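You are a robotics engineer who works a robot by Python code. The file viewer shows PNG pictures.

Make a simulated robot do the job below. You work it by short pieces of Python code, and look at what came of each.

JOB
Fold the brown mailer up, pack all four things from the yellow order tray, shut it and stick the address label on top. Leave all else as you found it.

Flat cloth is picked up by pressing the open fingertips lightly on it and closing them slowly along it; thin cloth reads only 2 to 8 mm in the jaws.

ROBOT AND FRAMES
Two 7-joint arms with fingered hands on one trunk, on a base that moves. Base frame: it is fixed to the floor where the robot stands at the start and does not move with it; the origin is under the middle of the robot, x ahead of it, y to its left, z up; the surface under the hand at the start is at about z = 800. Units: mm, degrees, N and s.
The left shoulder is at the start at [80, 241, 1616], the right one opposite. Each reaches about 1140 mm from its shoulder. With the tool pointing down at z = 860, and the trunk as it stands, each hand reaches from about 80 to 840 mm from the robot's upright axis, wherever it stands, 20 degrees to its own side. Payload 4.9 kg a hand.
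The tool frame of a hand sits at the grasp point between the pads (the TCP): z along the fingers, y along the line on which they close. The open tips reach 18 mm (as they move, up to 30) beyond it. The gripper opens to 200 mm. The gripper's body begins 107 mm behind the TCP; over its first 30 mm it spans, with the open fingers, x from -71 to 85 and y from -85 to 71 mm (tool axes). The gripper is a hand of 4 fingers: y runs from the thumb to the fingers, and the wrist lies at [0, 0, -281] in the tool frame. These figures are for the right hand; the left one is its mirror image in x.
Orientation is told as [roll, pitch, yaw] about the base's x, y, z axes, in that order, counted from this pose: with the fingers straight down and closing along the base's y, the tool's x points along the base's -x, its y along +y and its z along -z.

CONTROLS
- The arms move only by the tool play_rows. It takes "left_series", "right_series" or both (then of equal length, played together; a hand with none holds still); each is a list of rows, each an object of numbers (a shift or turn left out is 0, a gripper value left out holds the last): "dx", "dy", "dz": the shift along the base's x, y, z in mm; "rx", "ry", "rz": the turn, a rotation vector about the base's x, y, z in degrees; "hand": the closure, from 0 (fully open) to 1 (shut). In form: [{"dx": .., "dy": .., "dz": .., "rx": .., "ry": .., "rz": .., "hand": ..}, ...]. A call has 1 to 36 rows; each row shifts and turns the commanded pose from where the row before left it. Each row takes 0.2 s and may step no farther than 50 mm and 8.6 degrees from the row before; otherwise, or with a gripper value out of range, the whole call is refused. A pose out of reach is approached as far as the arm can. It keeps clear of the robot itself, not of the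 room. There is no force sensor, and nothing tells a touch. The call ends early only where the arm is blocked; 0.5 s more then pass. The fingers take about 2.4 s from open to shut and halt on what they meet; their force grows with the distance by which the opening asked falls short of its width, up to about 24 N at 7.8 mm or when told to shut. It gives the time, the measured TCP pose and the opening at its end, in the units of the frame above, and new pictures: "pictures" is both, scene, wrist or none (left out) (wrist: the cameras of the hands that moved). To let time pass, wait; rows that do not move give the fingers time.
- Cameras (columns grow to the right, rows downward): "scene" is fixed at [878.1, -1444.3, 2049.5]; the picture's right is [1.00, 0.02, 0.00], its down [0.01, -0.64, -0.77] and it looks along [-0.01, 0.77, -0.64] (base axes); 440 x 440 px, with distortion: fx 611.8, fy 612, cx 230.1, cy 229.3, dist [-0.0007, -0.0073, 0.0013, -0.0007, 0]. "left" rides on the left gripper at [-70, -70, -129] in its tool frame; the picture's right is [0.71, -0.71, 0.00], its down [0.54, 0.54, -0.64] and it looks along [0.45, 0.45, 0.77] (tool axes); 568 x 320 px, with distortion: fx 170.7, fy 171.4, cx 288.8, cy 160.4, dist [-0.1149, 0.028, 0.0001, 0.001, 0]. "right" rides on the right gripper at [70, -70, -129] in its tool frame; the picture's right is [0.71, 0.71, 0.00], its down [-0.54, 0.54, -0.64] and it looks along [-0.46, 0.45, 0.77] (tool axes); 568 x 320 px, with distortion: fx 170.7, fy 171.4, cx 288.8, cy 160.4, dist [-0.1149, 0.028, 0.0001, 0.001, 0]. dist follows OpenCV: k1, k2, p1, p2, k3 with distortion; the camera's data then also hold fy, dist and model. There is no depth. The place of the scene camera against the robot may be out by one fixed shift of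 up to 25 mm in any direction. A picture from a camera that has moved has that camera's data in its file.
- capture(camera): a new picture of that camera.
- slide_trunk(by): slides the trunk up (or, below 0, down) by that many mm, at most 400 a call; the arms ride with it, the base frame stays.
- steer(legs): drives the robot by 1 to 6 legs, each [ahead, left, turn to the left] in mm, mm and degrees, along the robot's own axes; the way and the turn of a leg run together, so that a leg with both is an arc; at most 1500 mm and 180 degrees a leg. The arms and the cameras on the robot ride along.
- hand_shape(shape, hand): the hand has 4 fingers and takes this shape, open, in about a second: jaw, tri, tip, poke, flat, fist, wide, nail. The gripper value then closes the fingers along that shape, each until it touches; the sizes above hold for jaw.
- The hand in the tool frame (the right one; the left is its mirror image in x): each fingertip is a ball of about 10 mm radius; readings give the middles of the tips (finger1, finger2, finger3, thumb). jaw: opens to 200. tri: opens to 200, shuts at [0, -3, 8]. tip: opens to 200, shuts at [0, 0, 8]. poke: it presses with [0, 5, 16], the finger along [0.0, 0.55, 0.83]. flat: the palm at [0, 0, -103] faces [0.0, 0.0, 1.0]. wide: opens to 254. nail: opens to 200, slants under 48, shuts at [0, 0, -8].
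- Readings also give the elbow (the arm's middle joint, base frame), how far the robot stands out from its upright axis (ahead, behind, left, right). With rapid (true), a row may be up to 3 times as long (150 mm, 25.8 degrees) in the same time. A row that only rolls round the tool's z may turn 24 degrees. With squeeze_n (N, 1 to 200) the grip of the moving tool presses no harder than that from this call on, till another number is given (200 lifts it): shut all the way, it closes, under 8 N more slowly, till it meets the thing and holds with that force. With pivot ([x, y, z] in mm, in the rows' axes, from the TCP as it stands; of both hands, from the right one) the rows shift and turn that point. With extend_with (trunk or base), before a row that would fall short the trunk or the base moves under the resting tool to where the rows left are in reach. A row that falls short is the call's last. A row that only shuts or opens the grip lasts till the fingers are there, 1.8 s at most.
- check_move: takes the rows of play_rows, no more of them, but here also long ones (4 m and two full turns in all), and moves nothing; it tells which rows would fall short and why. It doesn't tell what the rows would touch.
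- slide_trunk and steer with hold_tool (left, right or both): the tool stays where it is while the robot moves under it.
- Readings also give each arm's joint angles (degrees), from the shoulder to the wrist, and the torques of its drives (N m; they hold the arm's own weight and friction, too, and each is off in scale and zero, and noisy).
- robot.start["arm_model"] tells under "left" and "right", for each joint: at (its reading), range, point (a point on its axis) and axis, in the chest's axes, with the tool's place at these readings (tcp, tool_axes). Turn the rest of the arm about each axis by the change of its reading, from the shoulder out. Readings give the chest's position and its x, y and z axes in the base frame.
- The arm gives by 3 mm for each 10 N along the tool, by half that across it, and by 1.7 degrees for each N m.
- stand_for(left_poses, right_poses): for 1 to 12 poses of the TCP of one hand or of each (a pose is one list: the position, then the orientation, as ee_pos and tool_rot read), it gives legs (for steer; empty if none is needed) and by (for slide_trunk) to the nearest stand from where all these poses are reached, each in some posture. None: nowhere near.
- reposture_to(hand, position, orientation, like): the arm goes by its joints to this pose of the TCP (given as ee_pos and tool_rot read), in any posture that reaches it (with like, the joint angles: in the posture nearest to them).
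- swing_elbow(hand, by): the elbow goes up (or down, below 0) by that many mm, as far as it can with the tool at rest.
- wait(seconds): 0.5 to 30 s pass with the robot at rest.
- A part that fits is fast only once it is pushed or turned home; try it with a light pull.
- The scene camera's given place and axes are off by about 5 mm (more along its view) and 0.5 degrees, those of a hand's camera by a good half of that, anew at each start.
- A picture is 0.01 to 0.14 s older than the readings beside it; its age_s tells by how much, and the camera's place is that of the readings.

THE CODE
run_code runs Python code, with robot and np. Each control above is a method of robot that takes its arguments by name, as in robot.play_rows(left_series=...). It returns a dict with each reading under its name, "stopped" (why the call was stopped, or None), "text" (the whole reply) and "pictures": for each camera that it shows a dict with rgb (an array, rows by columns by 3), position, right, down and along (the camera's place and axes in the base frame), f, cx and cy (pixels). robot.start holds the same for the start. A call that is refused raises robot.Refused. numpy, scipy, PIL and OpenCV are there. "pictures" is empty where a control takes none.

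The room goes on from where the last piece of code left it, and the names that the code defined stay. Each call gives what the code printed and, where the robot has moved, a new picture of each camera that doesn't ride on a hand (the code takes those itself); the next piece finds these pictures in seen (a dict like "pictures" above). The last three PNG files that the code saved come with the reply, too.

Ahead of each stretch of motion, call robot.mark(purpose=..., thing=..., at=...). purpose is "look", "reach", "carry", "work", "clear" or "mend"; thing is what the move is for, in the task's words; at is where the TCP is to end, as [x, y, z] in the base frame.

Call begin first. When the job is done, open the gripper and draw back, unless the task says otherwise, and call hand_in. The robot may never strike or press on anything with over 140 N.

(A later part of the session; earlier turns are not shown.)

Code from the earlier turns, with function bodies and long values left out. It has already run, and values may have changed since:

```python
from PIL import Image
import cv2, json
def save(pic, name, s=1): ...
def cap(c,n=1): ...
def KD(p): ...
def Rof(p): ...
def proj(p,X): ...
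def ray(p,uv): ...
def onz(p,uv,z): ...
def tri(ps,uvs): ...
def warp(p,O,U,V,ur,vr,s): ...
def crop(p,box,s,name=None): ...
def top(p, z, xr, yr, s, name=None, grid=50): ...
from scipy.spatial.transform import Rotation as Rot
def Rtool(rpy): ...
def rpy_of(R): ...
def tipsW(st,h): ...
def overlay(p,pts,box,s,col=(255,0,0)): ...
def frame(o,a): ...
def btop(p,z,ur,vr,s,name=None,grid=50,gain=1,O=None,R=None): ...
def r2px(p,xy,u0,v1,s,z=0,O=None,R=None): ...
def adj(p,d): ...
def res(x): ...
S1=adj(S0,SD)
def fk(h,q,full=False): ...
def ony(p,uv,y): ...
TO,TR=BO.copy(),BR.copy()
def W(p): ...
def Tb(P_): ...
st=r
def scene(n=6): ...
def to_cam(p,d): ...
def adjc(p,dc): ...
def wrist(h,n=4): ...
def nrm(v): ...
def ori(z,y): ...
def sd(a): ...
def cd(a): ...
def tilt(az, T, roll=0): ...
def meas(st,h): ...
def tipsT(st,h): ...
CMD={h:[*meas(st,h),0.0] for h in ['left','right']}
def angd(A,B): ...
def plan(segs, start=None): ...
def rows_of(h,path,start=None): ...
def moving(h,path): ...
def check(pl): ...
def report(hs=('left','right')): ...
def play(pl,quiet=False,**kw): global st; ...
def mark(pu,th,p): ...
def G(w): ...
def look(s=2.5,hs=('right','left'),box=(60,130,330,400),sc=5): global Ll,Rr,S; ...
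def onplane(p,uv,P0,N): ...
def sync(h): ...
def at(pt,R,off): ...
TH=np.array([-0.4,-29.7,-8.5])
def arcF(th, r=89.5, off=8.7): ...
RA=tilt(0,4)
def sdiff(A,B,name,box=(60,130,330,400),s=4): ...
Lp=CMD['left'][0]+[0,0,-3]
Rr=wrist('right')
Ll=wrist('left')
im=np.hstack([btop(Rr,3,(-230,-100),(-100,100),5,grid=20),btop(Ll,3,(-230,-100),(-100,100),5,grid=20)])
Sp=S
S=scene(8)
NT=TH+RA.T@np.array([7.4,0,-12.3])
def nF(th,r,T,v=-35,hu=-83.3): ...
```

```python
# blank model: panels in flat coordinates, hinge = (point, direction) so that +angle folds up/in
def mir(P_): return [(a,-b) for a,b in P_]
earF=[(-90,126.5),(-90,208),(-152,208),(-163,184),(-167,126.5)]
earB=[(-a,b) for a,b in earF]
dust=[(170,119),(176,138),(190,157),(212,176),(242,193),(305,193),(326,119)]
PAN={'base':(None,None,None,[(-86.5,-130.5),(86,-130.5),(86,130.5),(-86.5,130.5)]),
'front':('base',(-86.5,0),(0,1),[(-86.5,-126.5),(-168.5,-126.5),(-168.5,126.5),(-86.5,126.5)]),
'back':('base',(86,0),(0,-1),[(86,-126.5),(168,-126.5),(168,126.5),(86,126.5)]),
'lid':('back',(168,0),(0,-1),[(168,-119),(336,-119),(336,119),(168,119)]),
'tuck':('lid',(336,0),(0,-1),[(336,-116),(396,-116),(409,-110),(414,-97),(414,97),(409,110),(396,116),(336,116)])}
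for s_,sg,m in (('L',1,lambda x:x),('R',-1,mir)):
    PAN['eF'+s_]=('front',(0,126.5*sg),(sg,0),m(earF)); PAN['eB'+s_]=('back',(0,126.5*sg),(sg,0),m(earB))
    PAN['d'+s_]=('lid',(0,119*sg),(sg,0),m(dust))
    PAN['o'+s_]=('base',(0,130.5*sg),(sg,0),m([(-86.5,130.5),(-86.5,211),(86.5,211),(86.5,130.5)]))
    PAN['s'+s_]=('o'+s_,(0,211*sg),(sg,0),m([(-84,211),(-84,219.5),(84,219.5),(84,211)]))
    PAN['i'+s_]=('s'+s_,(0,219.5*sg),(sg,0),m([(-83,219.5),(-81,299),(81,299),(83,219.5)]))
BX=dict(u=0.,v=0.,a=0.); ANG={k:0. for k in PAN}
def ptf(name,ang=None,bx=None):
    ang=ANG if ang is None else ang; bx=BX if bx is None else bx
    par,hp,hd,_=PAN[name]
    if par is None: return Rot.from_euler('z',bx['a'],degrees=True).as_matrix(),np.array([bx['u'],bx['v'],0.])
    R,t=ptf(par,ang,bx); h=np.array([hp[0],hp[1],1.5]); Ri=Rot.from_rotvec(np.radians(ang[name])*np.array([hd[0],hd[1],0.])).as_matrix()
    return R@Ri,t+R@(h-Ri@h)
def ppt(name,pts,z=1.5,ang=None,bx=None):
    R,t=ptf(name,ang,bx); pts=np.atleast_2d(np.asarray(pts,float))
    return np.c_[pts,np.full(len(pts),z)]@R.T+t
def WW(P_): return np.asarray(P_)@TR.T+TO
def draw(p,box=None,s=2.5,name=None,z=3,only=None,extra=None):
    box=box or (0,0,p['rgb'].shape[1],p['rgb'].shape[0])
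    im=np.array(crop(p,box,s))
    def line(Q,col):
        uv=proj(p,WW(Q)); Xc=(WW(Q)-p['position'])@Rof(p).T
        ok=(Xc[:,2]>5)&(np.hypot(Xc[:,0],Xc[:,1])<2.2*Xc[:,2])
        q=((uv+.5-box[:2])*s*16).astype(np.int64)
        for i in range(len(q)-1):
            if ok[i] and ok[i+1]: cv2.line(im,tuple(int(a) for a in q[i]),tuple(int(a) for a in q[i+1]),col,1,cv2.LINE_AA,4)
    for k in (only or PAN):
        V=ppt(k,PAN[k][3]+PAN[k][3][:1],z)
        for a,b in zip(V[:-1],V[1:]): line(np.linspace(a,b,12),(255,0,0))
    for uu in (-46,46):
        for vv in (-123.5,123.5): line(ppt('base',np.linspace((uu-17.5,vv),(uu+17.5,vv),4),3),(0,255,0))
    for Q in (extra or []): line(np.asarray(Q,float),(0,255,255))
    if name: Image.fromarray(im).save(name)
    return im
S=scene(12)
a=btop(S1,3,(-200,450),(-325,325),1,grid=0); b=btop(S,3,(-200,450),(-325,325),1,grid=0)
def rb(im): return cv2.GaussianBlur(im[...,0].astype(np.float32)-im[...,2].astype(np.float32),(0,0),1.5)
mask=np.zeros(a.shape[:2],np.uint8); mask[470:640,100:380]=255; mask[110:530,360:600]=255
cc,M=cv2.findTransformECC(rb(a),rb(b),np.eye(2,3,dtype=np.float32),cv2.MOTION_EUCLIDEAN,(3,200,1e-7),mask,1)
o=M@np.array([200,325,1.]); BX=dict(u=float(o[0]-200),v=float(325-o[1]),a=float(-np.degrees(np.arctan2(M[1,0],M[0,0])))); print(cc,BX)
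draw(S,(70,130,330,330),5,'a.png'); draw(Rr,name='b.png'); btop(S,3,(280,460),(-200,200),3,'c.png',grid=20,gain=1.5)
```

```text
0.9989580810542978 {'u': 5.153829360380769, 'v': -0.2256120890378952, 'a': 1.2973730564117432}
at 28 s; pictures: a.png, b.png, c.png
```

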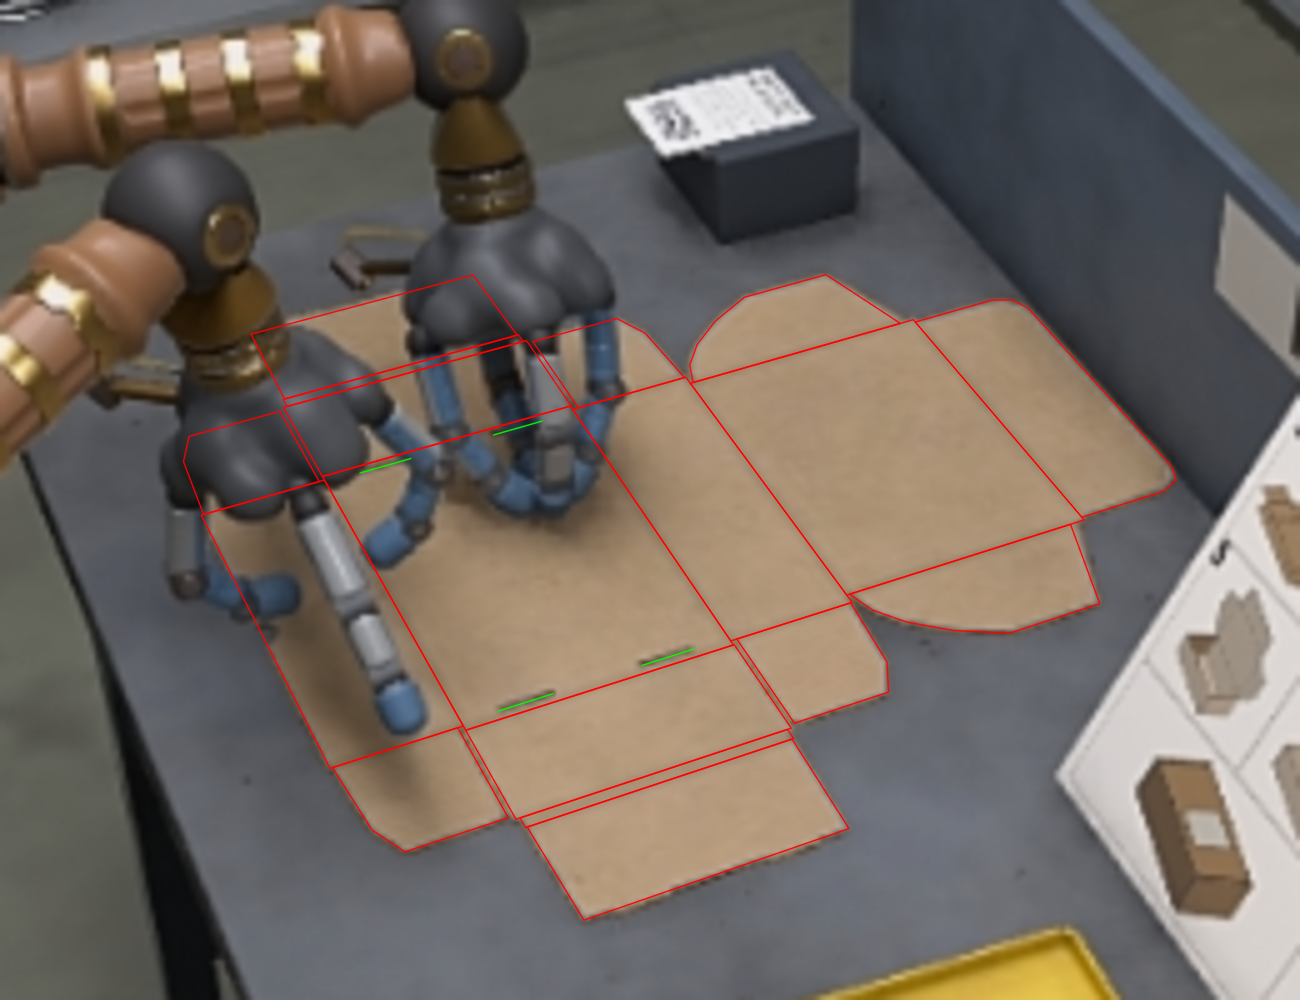

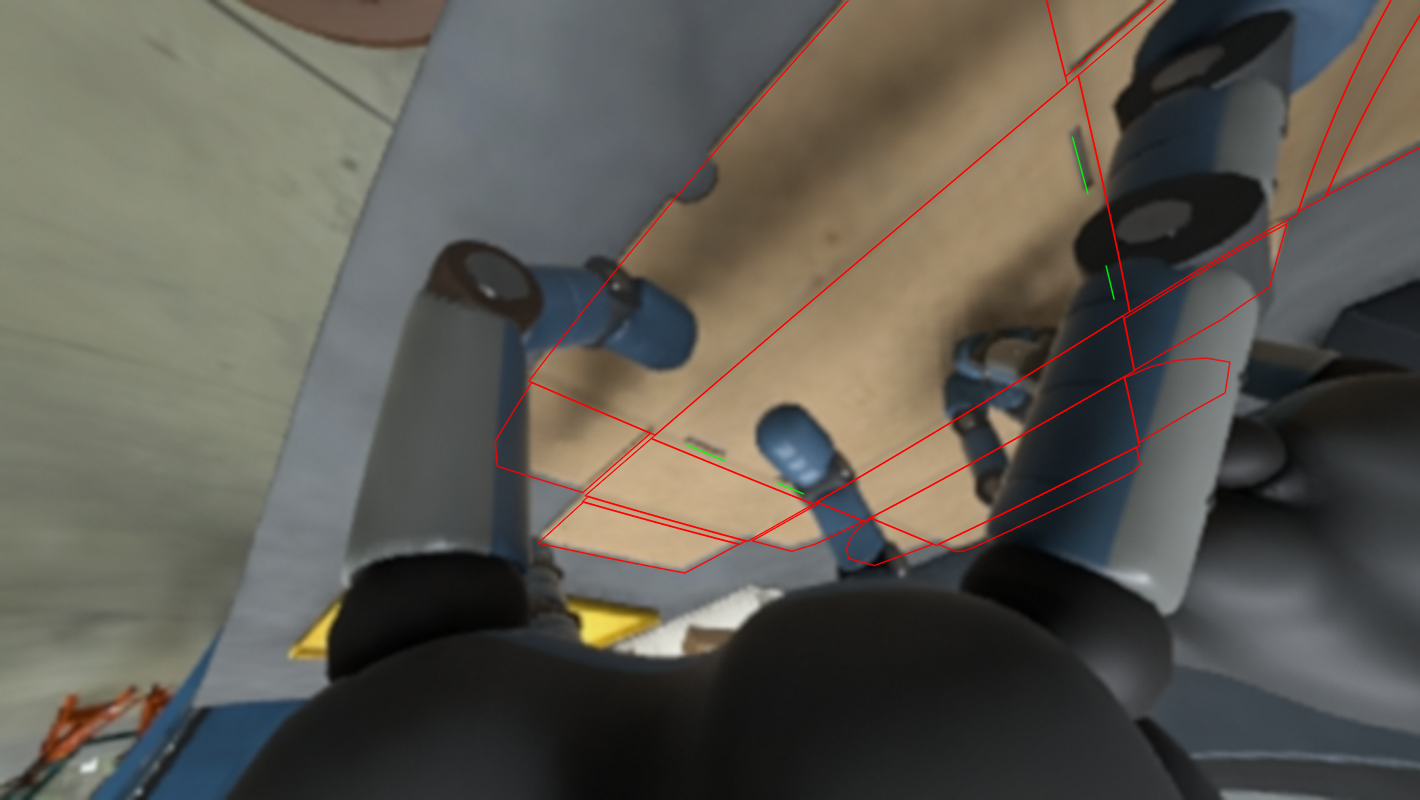

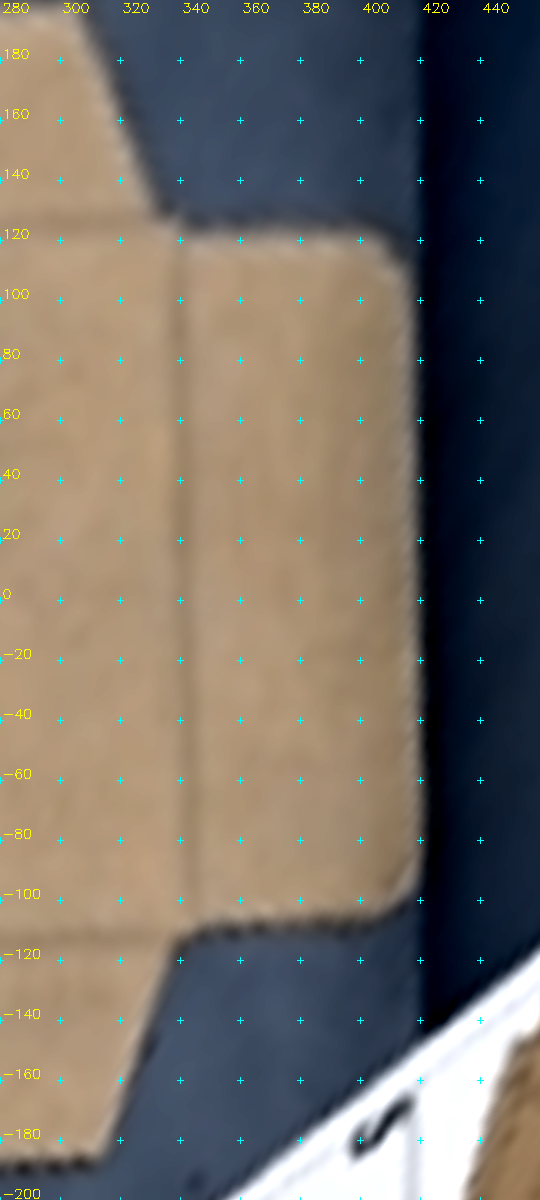

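```python
RA=tilt(1.3,8)
TH2=np.array([0,-42,8.])
e=ppt('front',[(-168.5,-55)])[0]; print(e)
mark('mend','brown mailer',at(e+[-13,0,15],RA,TH2))
play(plan([dict(right=(at([e[0]-18,e[1],40],RA,TH2),RA,G(64)),v=20),dict(right=(at([e[0]-13,e[1],16],RA,TH2),RA),v=12,n=3)]))
print(tipsT(st,'right'))
Rr=wrist('right'); draw(Rr,name='b.png')
```

```text
[-162.06  -59.03    1.5 ]
left pos [37.93 43.84 24.5 ] err [2.93 1.17 5.84] rot err [ 0.   -0.4   0.05] w 5.2 
   q [8.7, 13.2, -21.3, 82.1, 24.1, -89.3, -76.7] tau [-1.04, 13.66, -0.6, 5.17, -0.38, -0.59, 0.11] 
   tips [[-12.7, -0.1, 7.8], [0.0, 13.5, 9.2], [12.8, 0.4, 9.0], [0.4, -11.4, 7.0]]
right pos [-133.42  -57.31   30.4 ] err [1.17 0.8  0.63] rot err [ 0.01 -0.3   0.15] w 64.5 
   q [-2.1, -9.0, -25.0, 108.1, -7.4, -92.2, 24.2] tau [-2.38, 11.87, 0.02, 13.95, -0.42, 0.17, 0.07] 
   tips [[145.4, -0.9, -12.8], [-0.4, 41.8, 2.9], [-146.7, -0.3, -13.2], [-0.5, -41.9, 2.3]]
[[-139.83   87.97   42.94]
 [ -91.64  -56.65   33.56]
 [-131.91 -204.02   43.42]
 [-174.52  -58.85   22.08]]
at 29 s; pictures: scene, b.png
```

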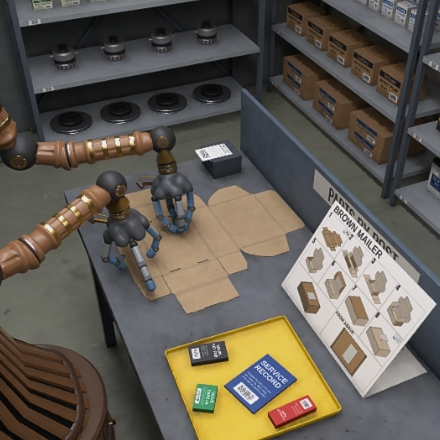

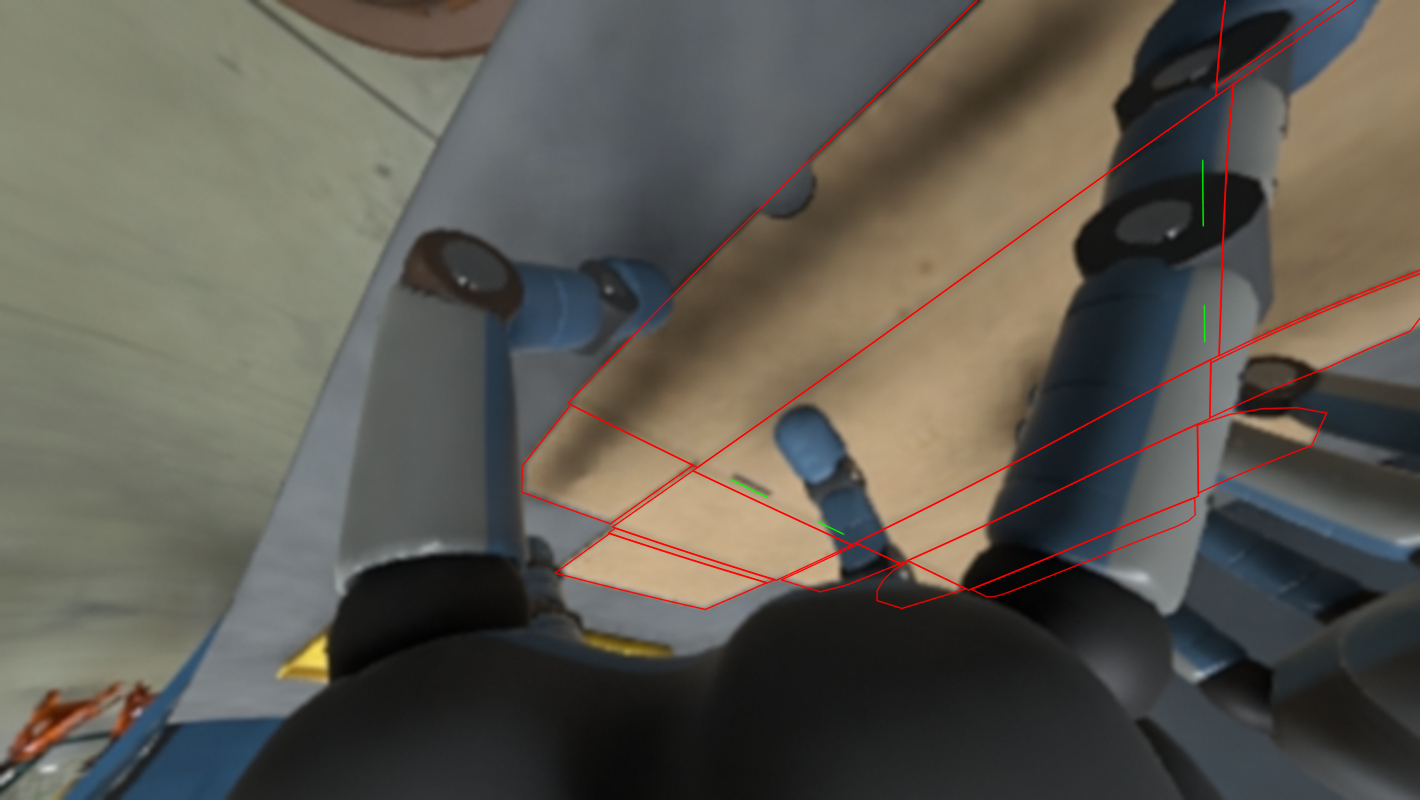

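```python
CMD['right'][0]=CMD['right'][0]+[1.3,0.6,0.6]
TH2=np.array([-0.4,-41.9,2.5])
def rollpath(H,d,r,sched,off,az,roll=0):
    # H: point on hinge line (z=1.5), d: horizontal unit push direction; sched rows: (theta, phi, preload, tilt)
    out=[]; d=np.asarray(d,float); up=np.array([0,0,1.])
    for th,ph,pre,T in sched:
        e=-d*cd(th)+up*sd(th); n=d*sd(th)+up*cd(th)
        E=np.asarray(H,float)+e*r+n*1.5
        c=E-10.4*(d*cd(ph)-up*sd(ph))-e*pre
        R=tilt(az,T,roll); out.append((at(c,R,off),R))
    return out
H=ppt('base',[(-86.5,-55)])[0]+[0.7,0,0]; dF=np.array([cd(1.3),sd(1.3),0])
pp=rollpath(H,dF,82,[(0,45,-4,8),(0,45,6,8),(2.5,36,6,17),(5,27,6,26),(8,19,6,34),(13,15,5.5,38),(20,15,5,38)],TH2,1.3)
for p,R in pp: print(p+R@TH2)
mark('work','brown mailer',pp[-1][0])
pl=plan([dict(right=(pp[0][0]+[0,0,-0.3],pp[0][1]),v=5),dict(right=(pp[1][0]+[0,0,-0.5],pp[1][1]),v=3)]+[dict(right=q,v=6,w=4.5) for q in pp[2:]])
play(pl)
print(tipsT(st,'right'))
look(box=(80,170,260,350),sc=7)
```

```text
[-172.71  -59.29   10.35]
[-162.71  -59.06   10.35]
[-163.63  -59.08   12.43]
[-164.2   -59.09   14.34]
[-164.24  -59.1    16.95]
[-163.6   -59.08   22.86]
[-161.25  -59.03   31.94]
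left pos [37.84 43.88 24.5 ] err [2.84 1.21 5.84] rot err [ 0.   -0.4   0.05] w 5.1 
   q [8.6, 13.3, -21.3, 82.0, 24.2, -89.3, -76.7] tau [-1.29, 12.9, -0.63, 5.48, -0.44, -0.59, 0.11] 
   tips [[-12.7, -0.1, 7.8], [0.0, 13.5, 9.2], [12.8, 0.4, 9.0], [-1.1, -11.8, 7.9]]
right pos [-129.66  -58.46   59.3 ] err [ 0.13 -0.55 -0.4 ] rot err [ 0.1   0.2  -0.05] w 63.5 
   q [-5.9, -25.0, -23.7, 115.5, -27.9, -58.5, 30.5] tau [-2.27, 4.81, -1.57, 15.33, -0.69, 0.94, 0.06] 
   tips [[145.4, -0.9, -12.8], [-0.4, 41.8, 2.9], [-146.7, -0.3, -13.2], [-0.3, -41.5, 3.0]]
[[-141.38   86.7    69.12]
 [ -94.85  -58.14   82.63]
 [-134.78 -205.33   69.29]
 [-160.6   -59.39   31.49]]
at 33 s; pictures: scene, a.png, b.png, c.png
```

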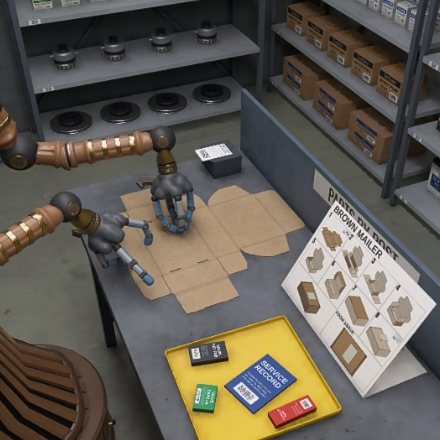

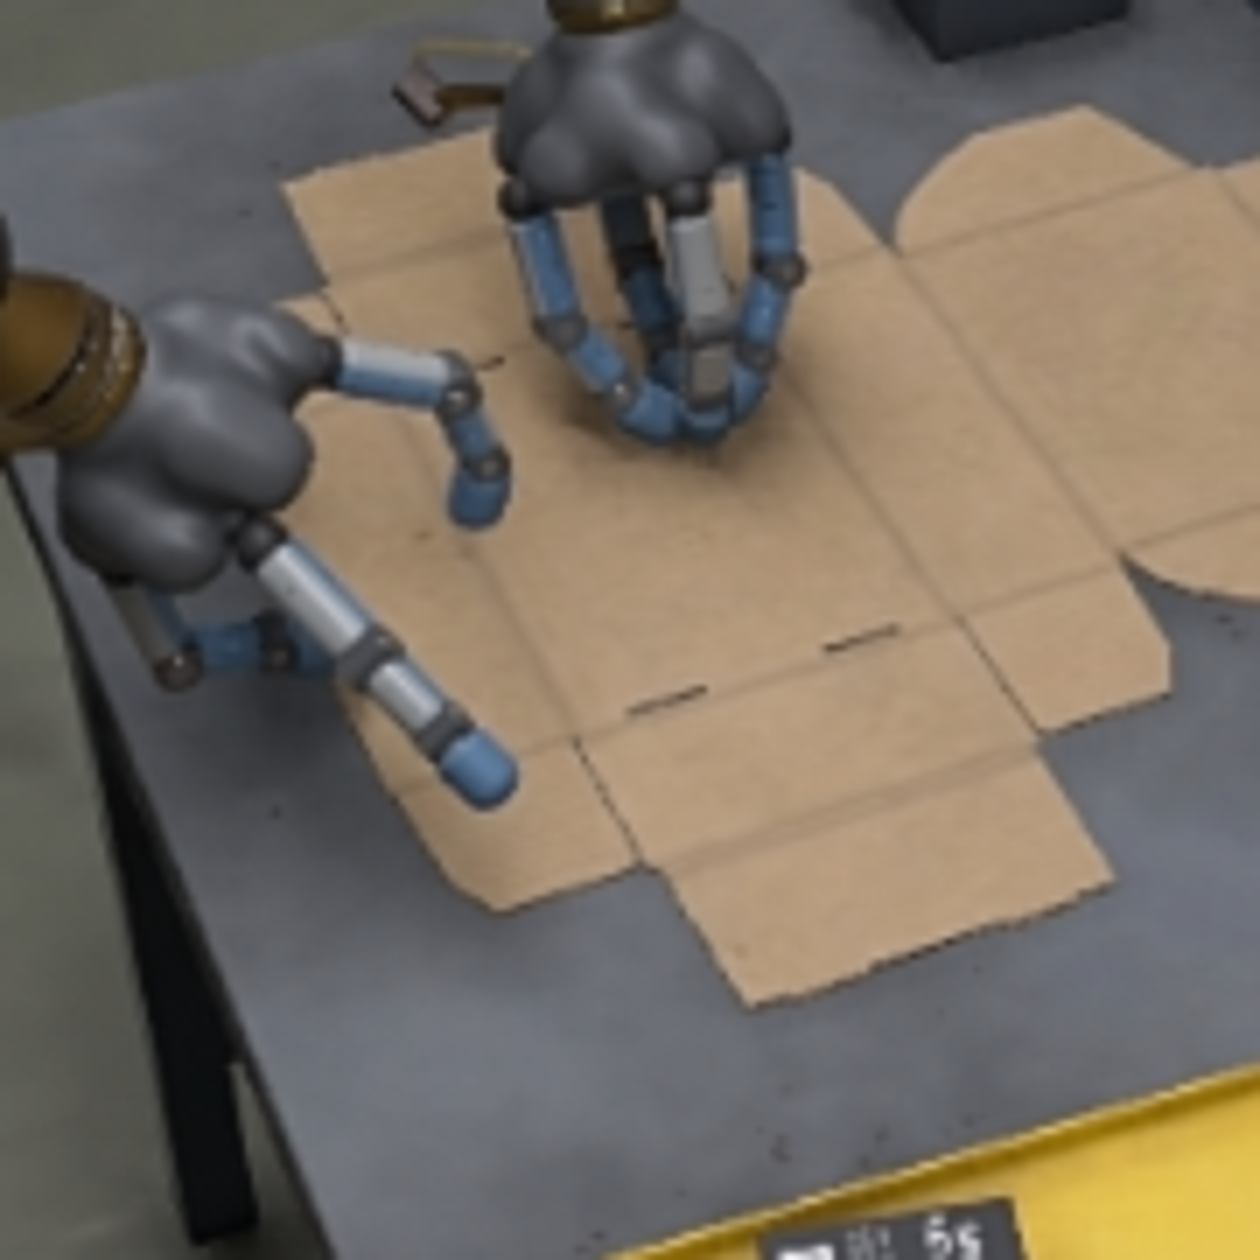

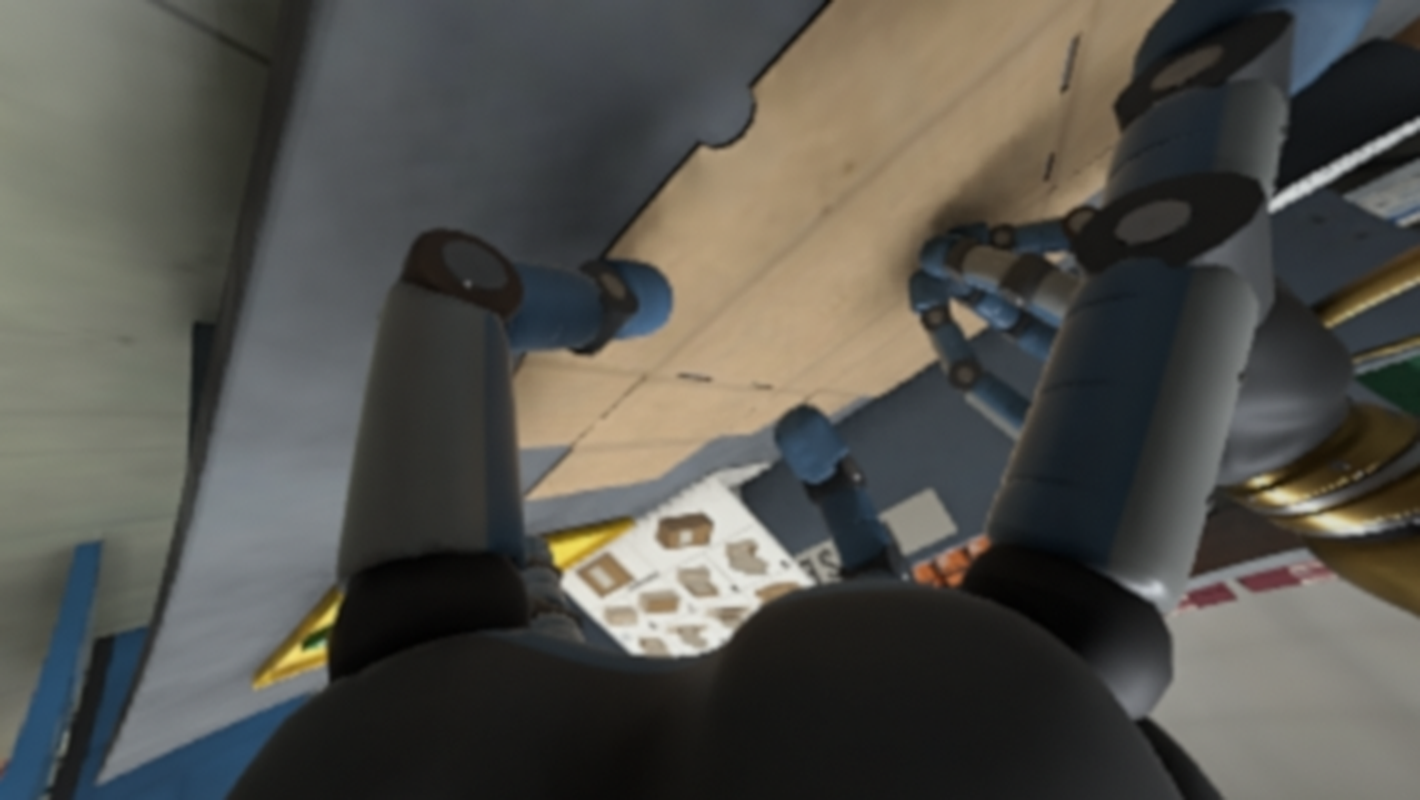

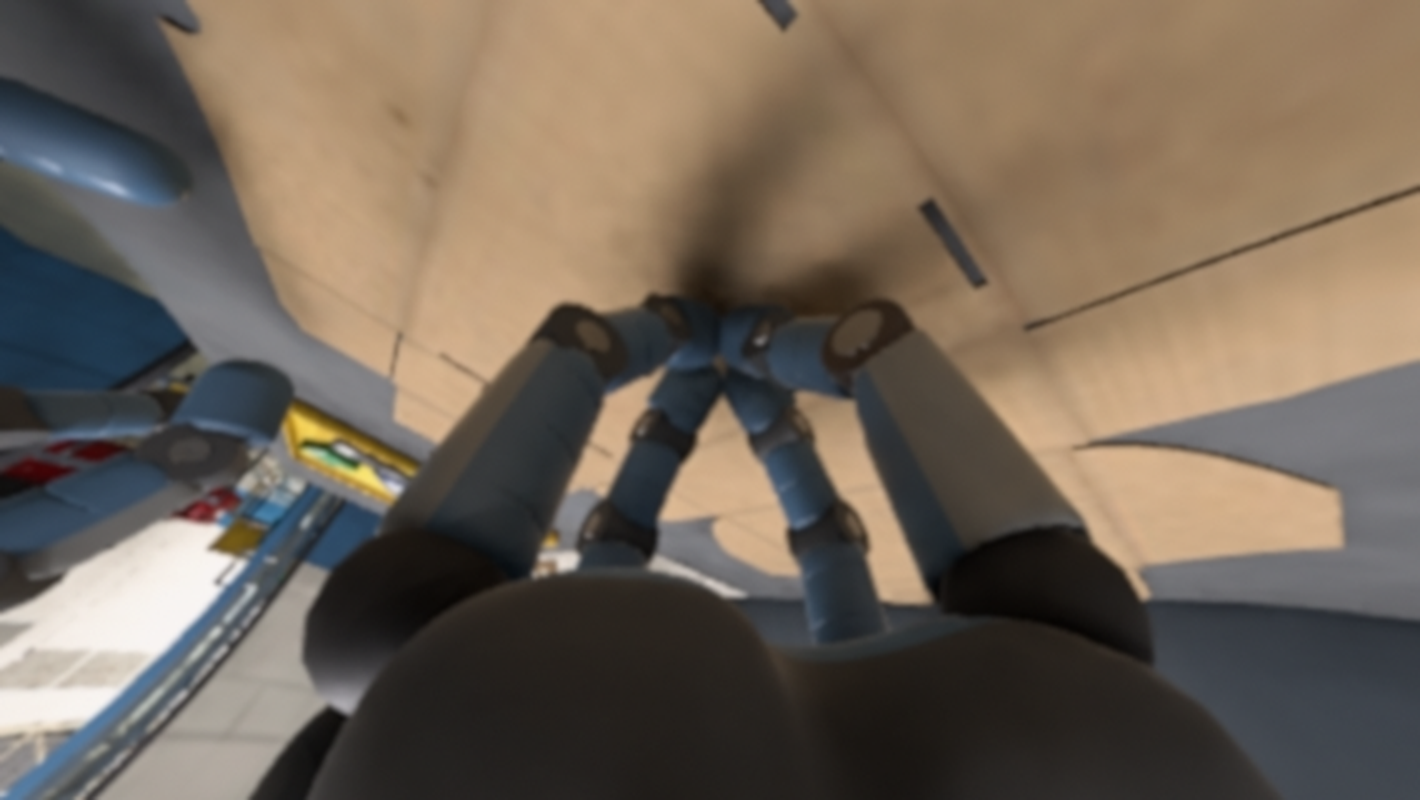

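```python
CMD['left'][0]=CMD['left'][0]+[0.8,1.5,0.5]
Lp=CMD['left'][0].copy(); print(Lp)
RA=tilt(20,15)
pl=plan([dict(right=([-170,-110,105],tilt(5,28)),left=(Lp+[-8,0,2.5],None),v=25),
         dict(right=([-235,-150,125],RA),left=(Lp+[-134,0,2.5],None),v=16)])
check(pl)
mark('work','brown mailer',Lp+[-134,0,2.5])
play(pl)
def shape(h,s):
    global st
    st=robot.hand_shape(shape=s,hand=h); CMD[h][2]=0.0; print(st['stopped'],st[h+'_fingertips'])
shape('right','jaw')
look(box=(20,130,300,350),sc=5)
```

```text
[35.8  44.17 19.16]
left 12 rows: every row is in reach
left fingertips at the last pose, as now bent (base frame): [[581.0, -12.0, 812.0], [599.0, -19.0, 816.0], [605.0, -2.0, 812.0], [589.0, 4.0, 808.0]]
right 12 rows: every row is in reach
right fingertips at the last pose, as now bent (base frame): [[444.0, -135.0, 937.0], [578.0, -208.0, 932.0], [648.0, -344.0, 937.0], [520.0, -264.0, 911.0]]
left pos [-96.06  44.88  25.6 ] err [2.14 0.71 3.94] rot err [ 0.1  -0.5   0.05] w 5.0 
   q [10.4, -4.7, -19.9, 101.9, 18.0, -93.2, -78.8] tau [-0.94, 5.66, -1.25, 5.9, -0.3, -1.14, 0.16] 
   tips [[-12.7, -0.1, 7.8], [0.0, 13.5, 9.2], [12.8, 0.4, 9.0], [-0.4, -10.4, 8.1]]
right pos [-233.65 -152.67  125.1 ] err [ 1.35 -2.67  0.1 ] rot err [ 0.3  -0.53 -0.15] w 63.5 
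   q [-9.7, -29.9, -7.5, 136.3, -2.4, -91.1, -4.9] tau [-2.28, 1.88, 1.14, 14.25, 0.03, 0.41, 0.14] 
   tips [[145.4, -0.9, -12.8], [-0.4, 41.8, 2.9], [-146.7, -0.3, -13.2], [-0.3, -41.5, 3.0]]
None [[111.1, 0.2, 7.8], [-0.5, 109.0, 8.1], [-110.9, -0.2, 7.8], [0.4, -107.7, 9.3]]
at 37 s; pictures: scene, a.png, b.png, c.png
```

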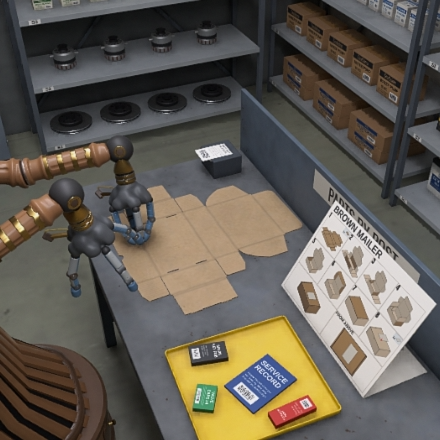

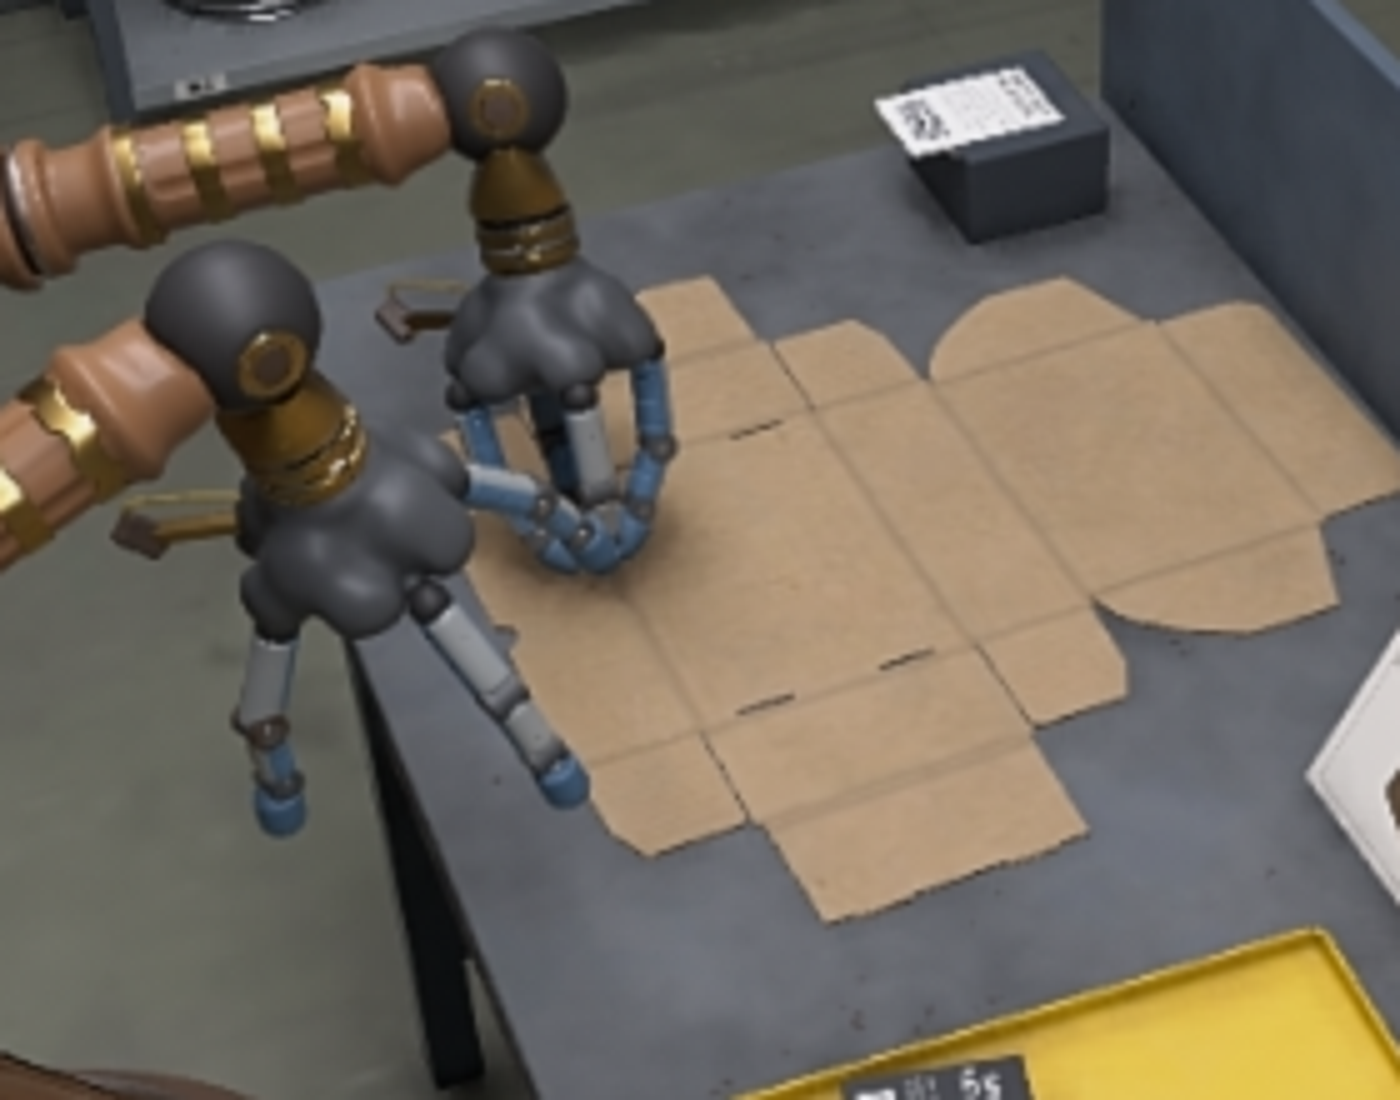

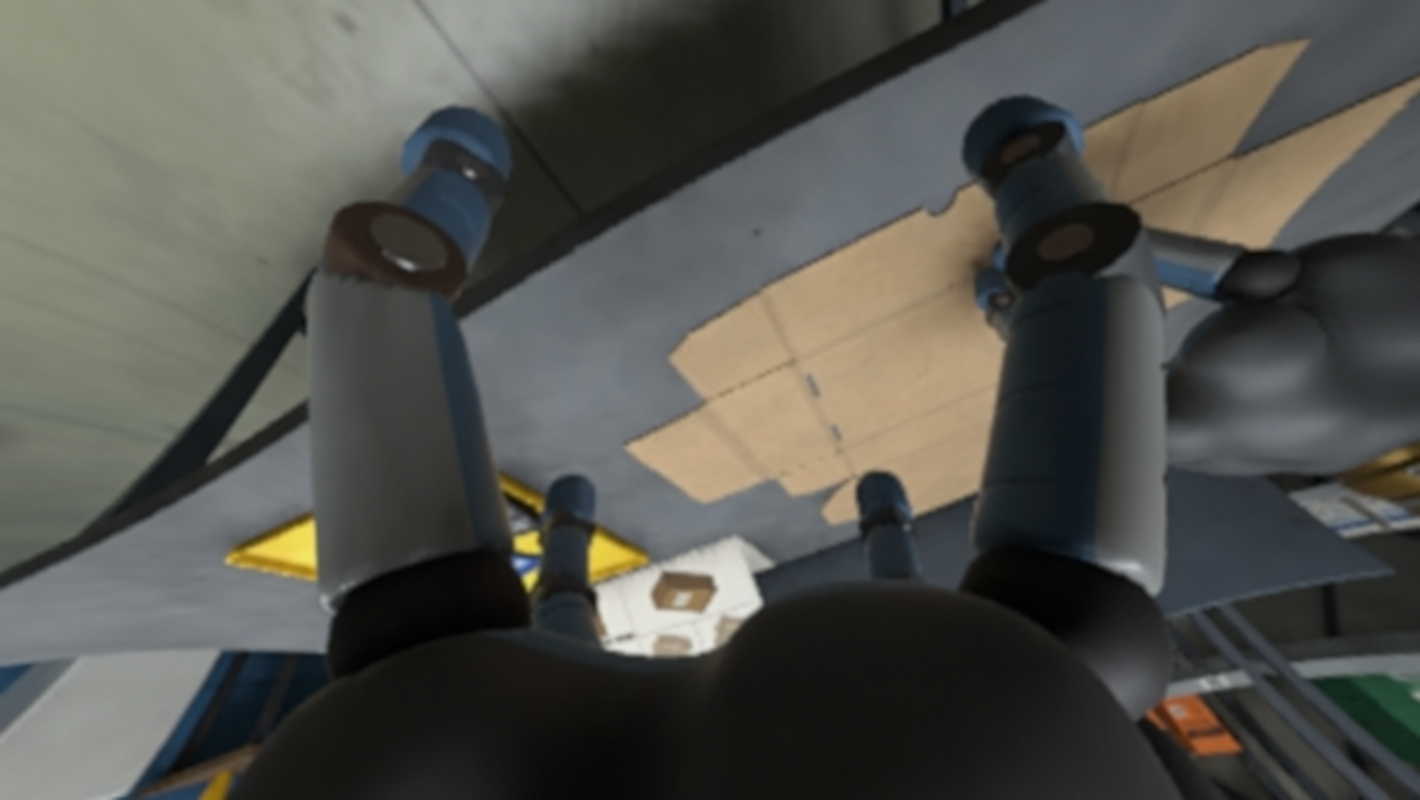

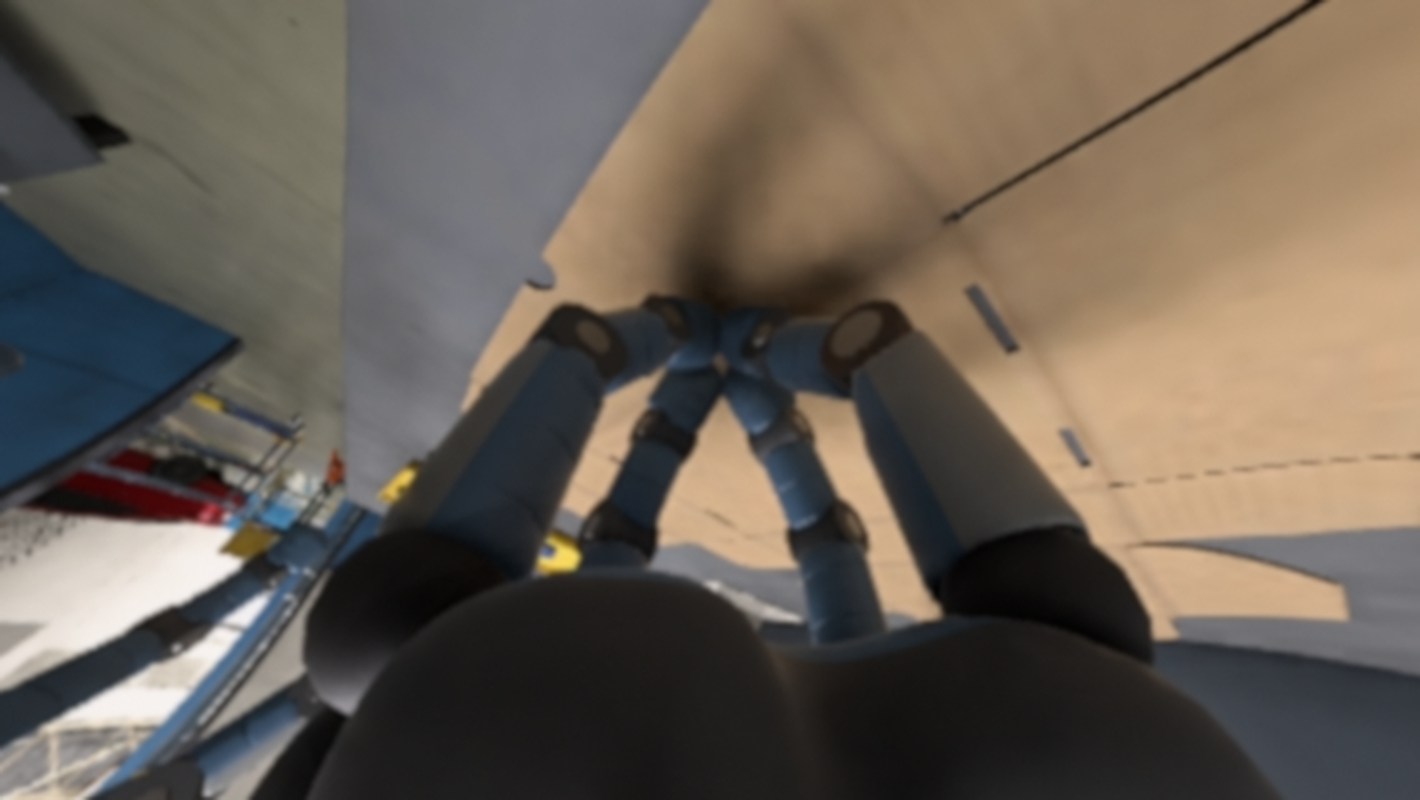

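```python
def flatpose(S,mask,init=None):
    a=btop(S1,3,(-200,450),(-325,325),1,grid=0)
    init=init or dict(u=0,v=0,a=0)
    Rz=Rot.from_euler('z',init['a'],degrees=True).as_matrix()
    b=btop(S,3,(-200,450),(-325,325),1,grid=0,O=W([init['u'],init['v'],0]),R=TR@Rz)
    cc,M=cv2.findTransformECC(rb(a),rb(b),np.eye(2,3,dtype=np.float32),cv2.MOTION_EUCLIDEAN,(3,200,1e-7),mask,1)
    o=M@np.array([200,325,1.]); d=Rz@np.array([o[0]-200,325-o[1],0])
    return cc,dict(u=float(init['u']+d[0]),v=float(init['v']+d[1]),a=float(init['a']-np.degrees(np.arctan2(M[1,0],M[0,0]))))
print(flatpose(S,mask,BX))
def jac(h,q):
    P_,RT,pts,axs=fk(h,q,True); return np.array([np.cross(a,(P_-p)/1000) for a,p in zip(axs,pts)])
def grav_reg(h,q):
    P_,RT,pts,axs=fk(h,q,True); g=np.array([0,0,9.81])
    cs=[(0.5*(pts[1]+pts[3]),3),(pts[3],4),(pts[5],6),(P_,7)]
    return np.array([[ (axs[j]@np.cross((c-pts[j])/1000,g)) if j<n else 0 for c,n in cs] for j in range(7)])
free={'left':[([14.1,21,6,94.1,-2.3,-114.8,69.3],[-0.16,29.04,-0.84,11.43,-0.13,0.16,0.1]),([9.2,10.5,-21.4,88.5,23.4,-93.3,-75.4],[-0.5,22.42,0.56,12.5,0.38,0.42,0.14])],
'right':[([-2,17.8,-7.9,90.8,2.5,-108.3,-79.6],[-2.9,29.93,1.52,13.83,-0.27,-0.17,0.14]),([-3.9,-24.8,-24.1,118.9,-20.5,-73.3,25.5],[-2.35,4.52,-1.25,13.89,-0.6,0.76,0.08]),([0.9,-9.7,-21.9,107.3,-5,-94.1,20],[-3.09,13.41,0.54,13.29,-0.28,0.1,0.14]),([-9.7,-29.9,-7.5,136.3,-2.4,-91.1,-4.9],[-2.28,1.88,1.14,14.25,0.03,0.41,0.14]),([-5.9,-25,-23.7,115.5,-27.9,-58.5,30.5],[-2.27,4.81,-1.57,15.33,-0.69,0.94,0.06]),([-2.1,-9,-25,108.1,-7.4,-92.2,24.2],[-2.38,11.87,0.02,13.95,-0.42,0.17,0.07])]}
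wt=np.array([1/.6,1/1.,1/.6,1/.6,1/.15,1/.15,1/.05])
def fitg():
    global GM,GO
    A=[];b=[]
    for hi,h in enumerate(['left','right']):
        for q,t in free[h]:
            Z=np.zeros((7,14)); Z[:,7*hi:7*hi+7]=np.eye(7)
            A.append(np.c_[grav_reg(h,q),Z]*wt[:,None]); b.append(np.array(t)*wt)
    A.append(np.c_[np.zeros((14,4)),np.eye(14)*np.r_[wt,wt]*0.3]); b.append(np.zeros(14))
    s=np.linalg.lstsq(np.vstack(A),np.concatenate(b),rcond=None)[0]; GM=s[:4]; GO={'left':s[4:11],'right':s[11:]}
fitg(); print(GM,GO)
def force(h,q=None,t=None):
    q=q or st[h+'_joint angles']; t=t or st[h+'_joint torques']
    r=np.array(t)-grav_reg(h,q)@GM-GO[h]
    F=np.linalg.lstsq((jac(h,q)*wt[:,None])[:6],(r*wt)[:6],rcond=None)[0]
    return TR.T@np.array(st['chest axes']).T@F   # force the hand exerts
print('now',force('left'),force('right'))
print('try3 push',force('right',[-2.4,-5.3,-27.5,101.5,-4.2,-93.5,29.2],[-1.5,19.67,2.42,13.48,-1.11,2.51,0.22]),force('left',[8.7,13.2,-21.3,82.0,24.1,-89.3,-76.7],[-1.32,14.88,-0.77,5.89,-0.27,-0.14,0.09]))
print('try3 lift',force('right',[-2.5,-5.5,-27.5,102.6,-4.4,-94.1,29.1],[-0.97,19.95,1.56,15.76,-0.92,1.96,0.13]),force('left',[8.6,13.2,-21.3,82.0,24.1,-89.3,-76.7],[-0.92,13.37,-0.56,5.5,-0.44,-0.86,0.12]))
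print('try2 push',force('right',[1.0,-9.9,-21.9,105.7,-4.9,-92.7,19.9],[-2.27,14.55,0.01,12.52,-0.17,1.65,0.11]))
print('try1 push',force('right',[0.8,-11.5,-21.9,107.1,-6.3,-90.5,20.1],[-2.61,11.94,0.56,13.6,-0.14,0.38,0.14]))
print('try1 down',force('right',[0.7,-12.9,-21.9,108.1,-6.8,-90.1,20.1],[-2.71,9.23,0.44,12.87,-0.12,0.13,0.09]))
crop(Ll,(220,90,360,190),10,'c.png'); crop(S,(105,200,175,260),18,'a.png')
```

```text
(0.9988108728916961, {'u': -1.449316169325737, 'v': -0.567286020833597, 'a': 1.6494073867797852})
[ 4079.86 -2035.32     2.64     0.74] {'left': array([-0.32,  0.32, -0.41, -1.38, -0.2 ,  0.18,  0.11]), 'right': array([-2.52,  2.56,  1.09,  0.06, -0.2 , -0.11,  0.1 ])}
now [ -4.63   0.23 -11.74] [-0.49 -0.27  1.32]
try3 push [ 9.76  1.71 -6.69] [ -1.01  -2.18 -15.16]
try3 lift [7.26 1.2  0.03] [ -3.4   -0.69 -14.59]
try2 push [ 5.88  2.25 -6.93]
try1 push [ 1.03  0.57 -1.64]
try1 down [ 0.2   0.37 -3.15]
at 37 s; pictures: c.png, a.png
```

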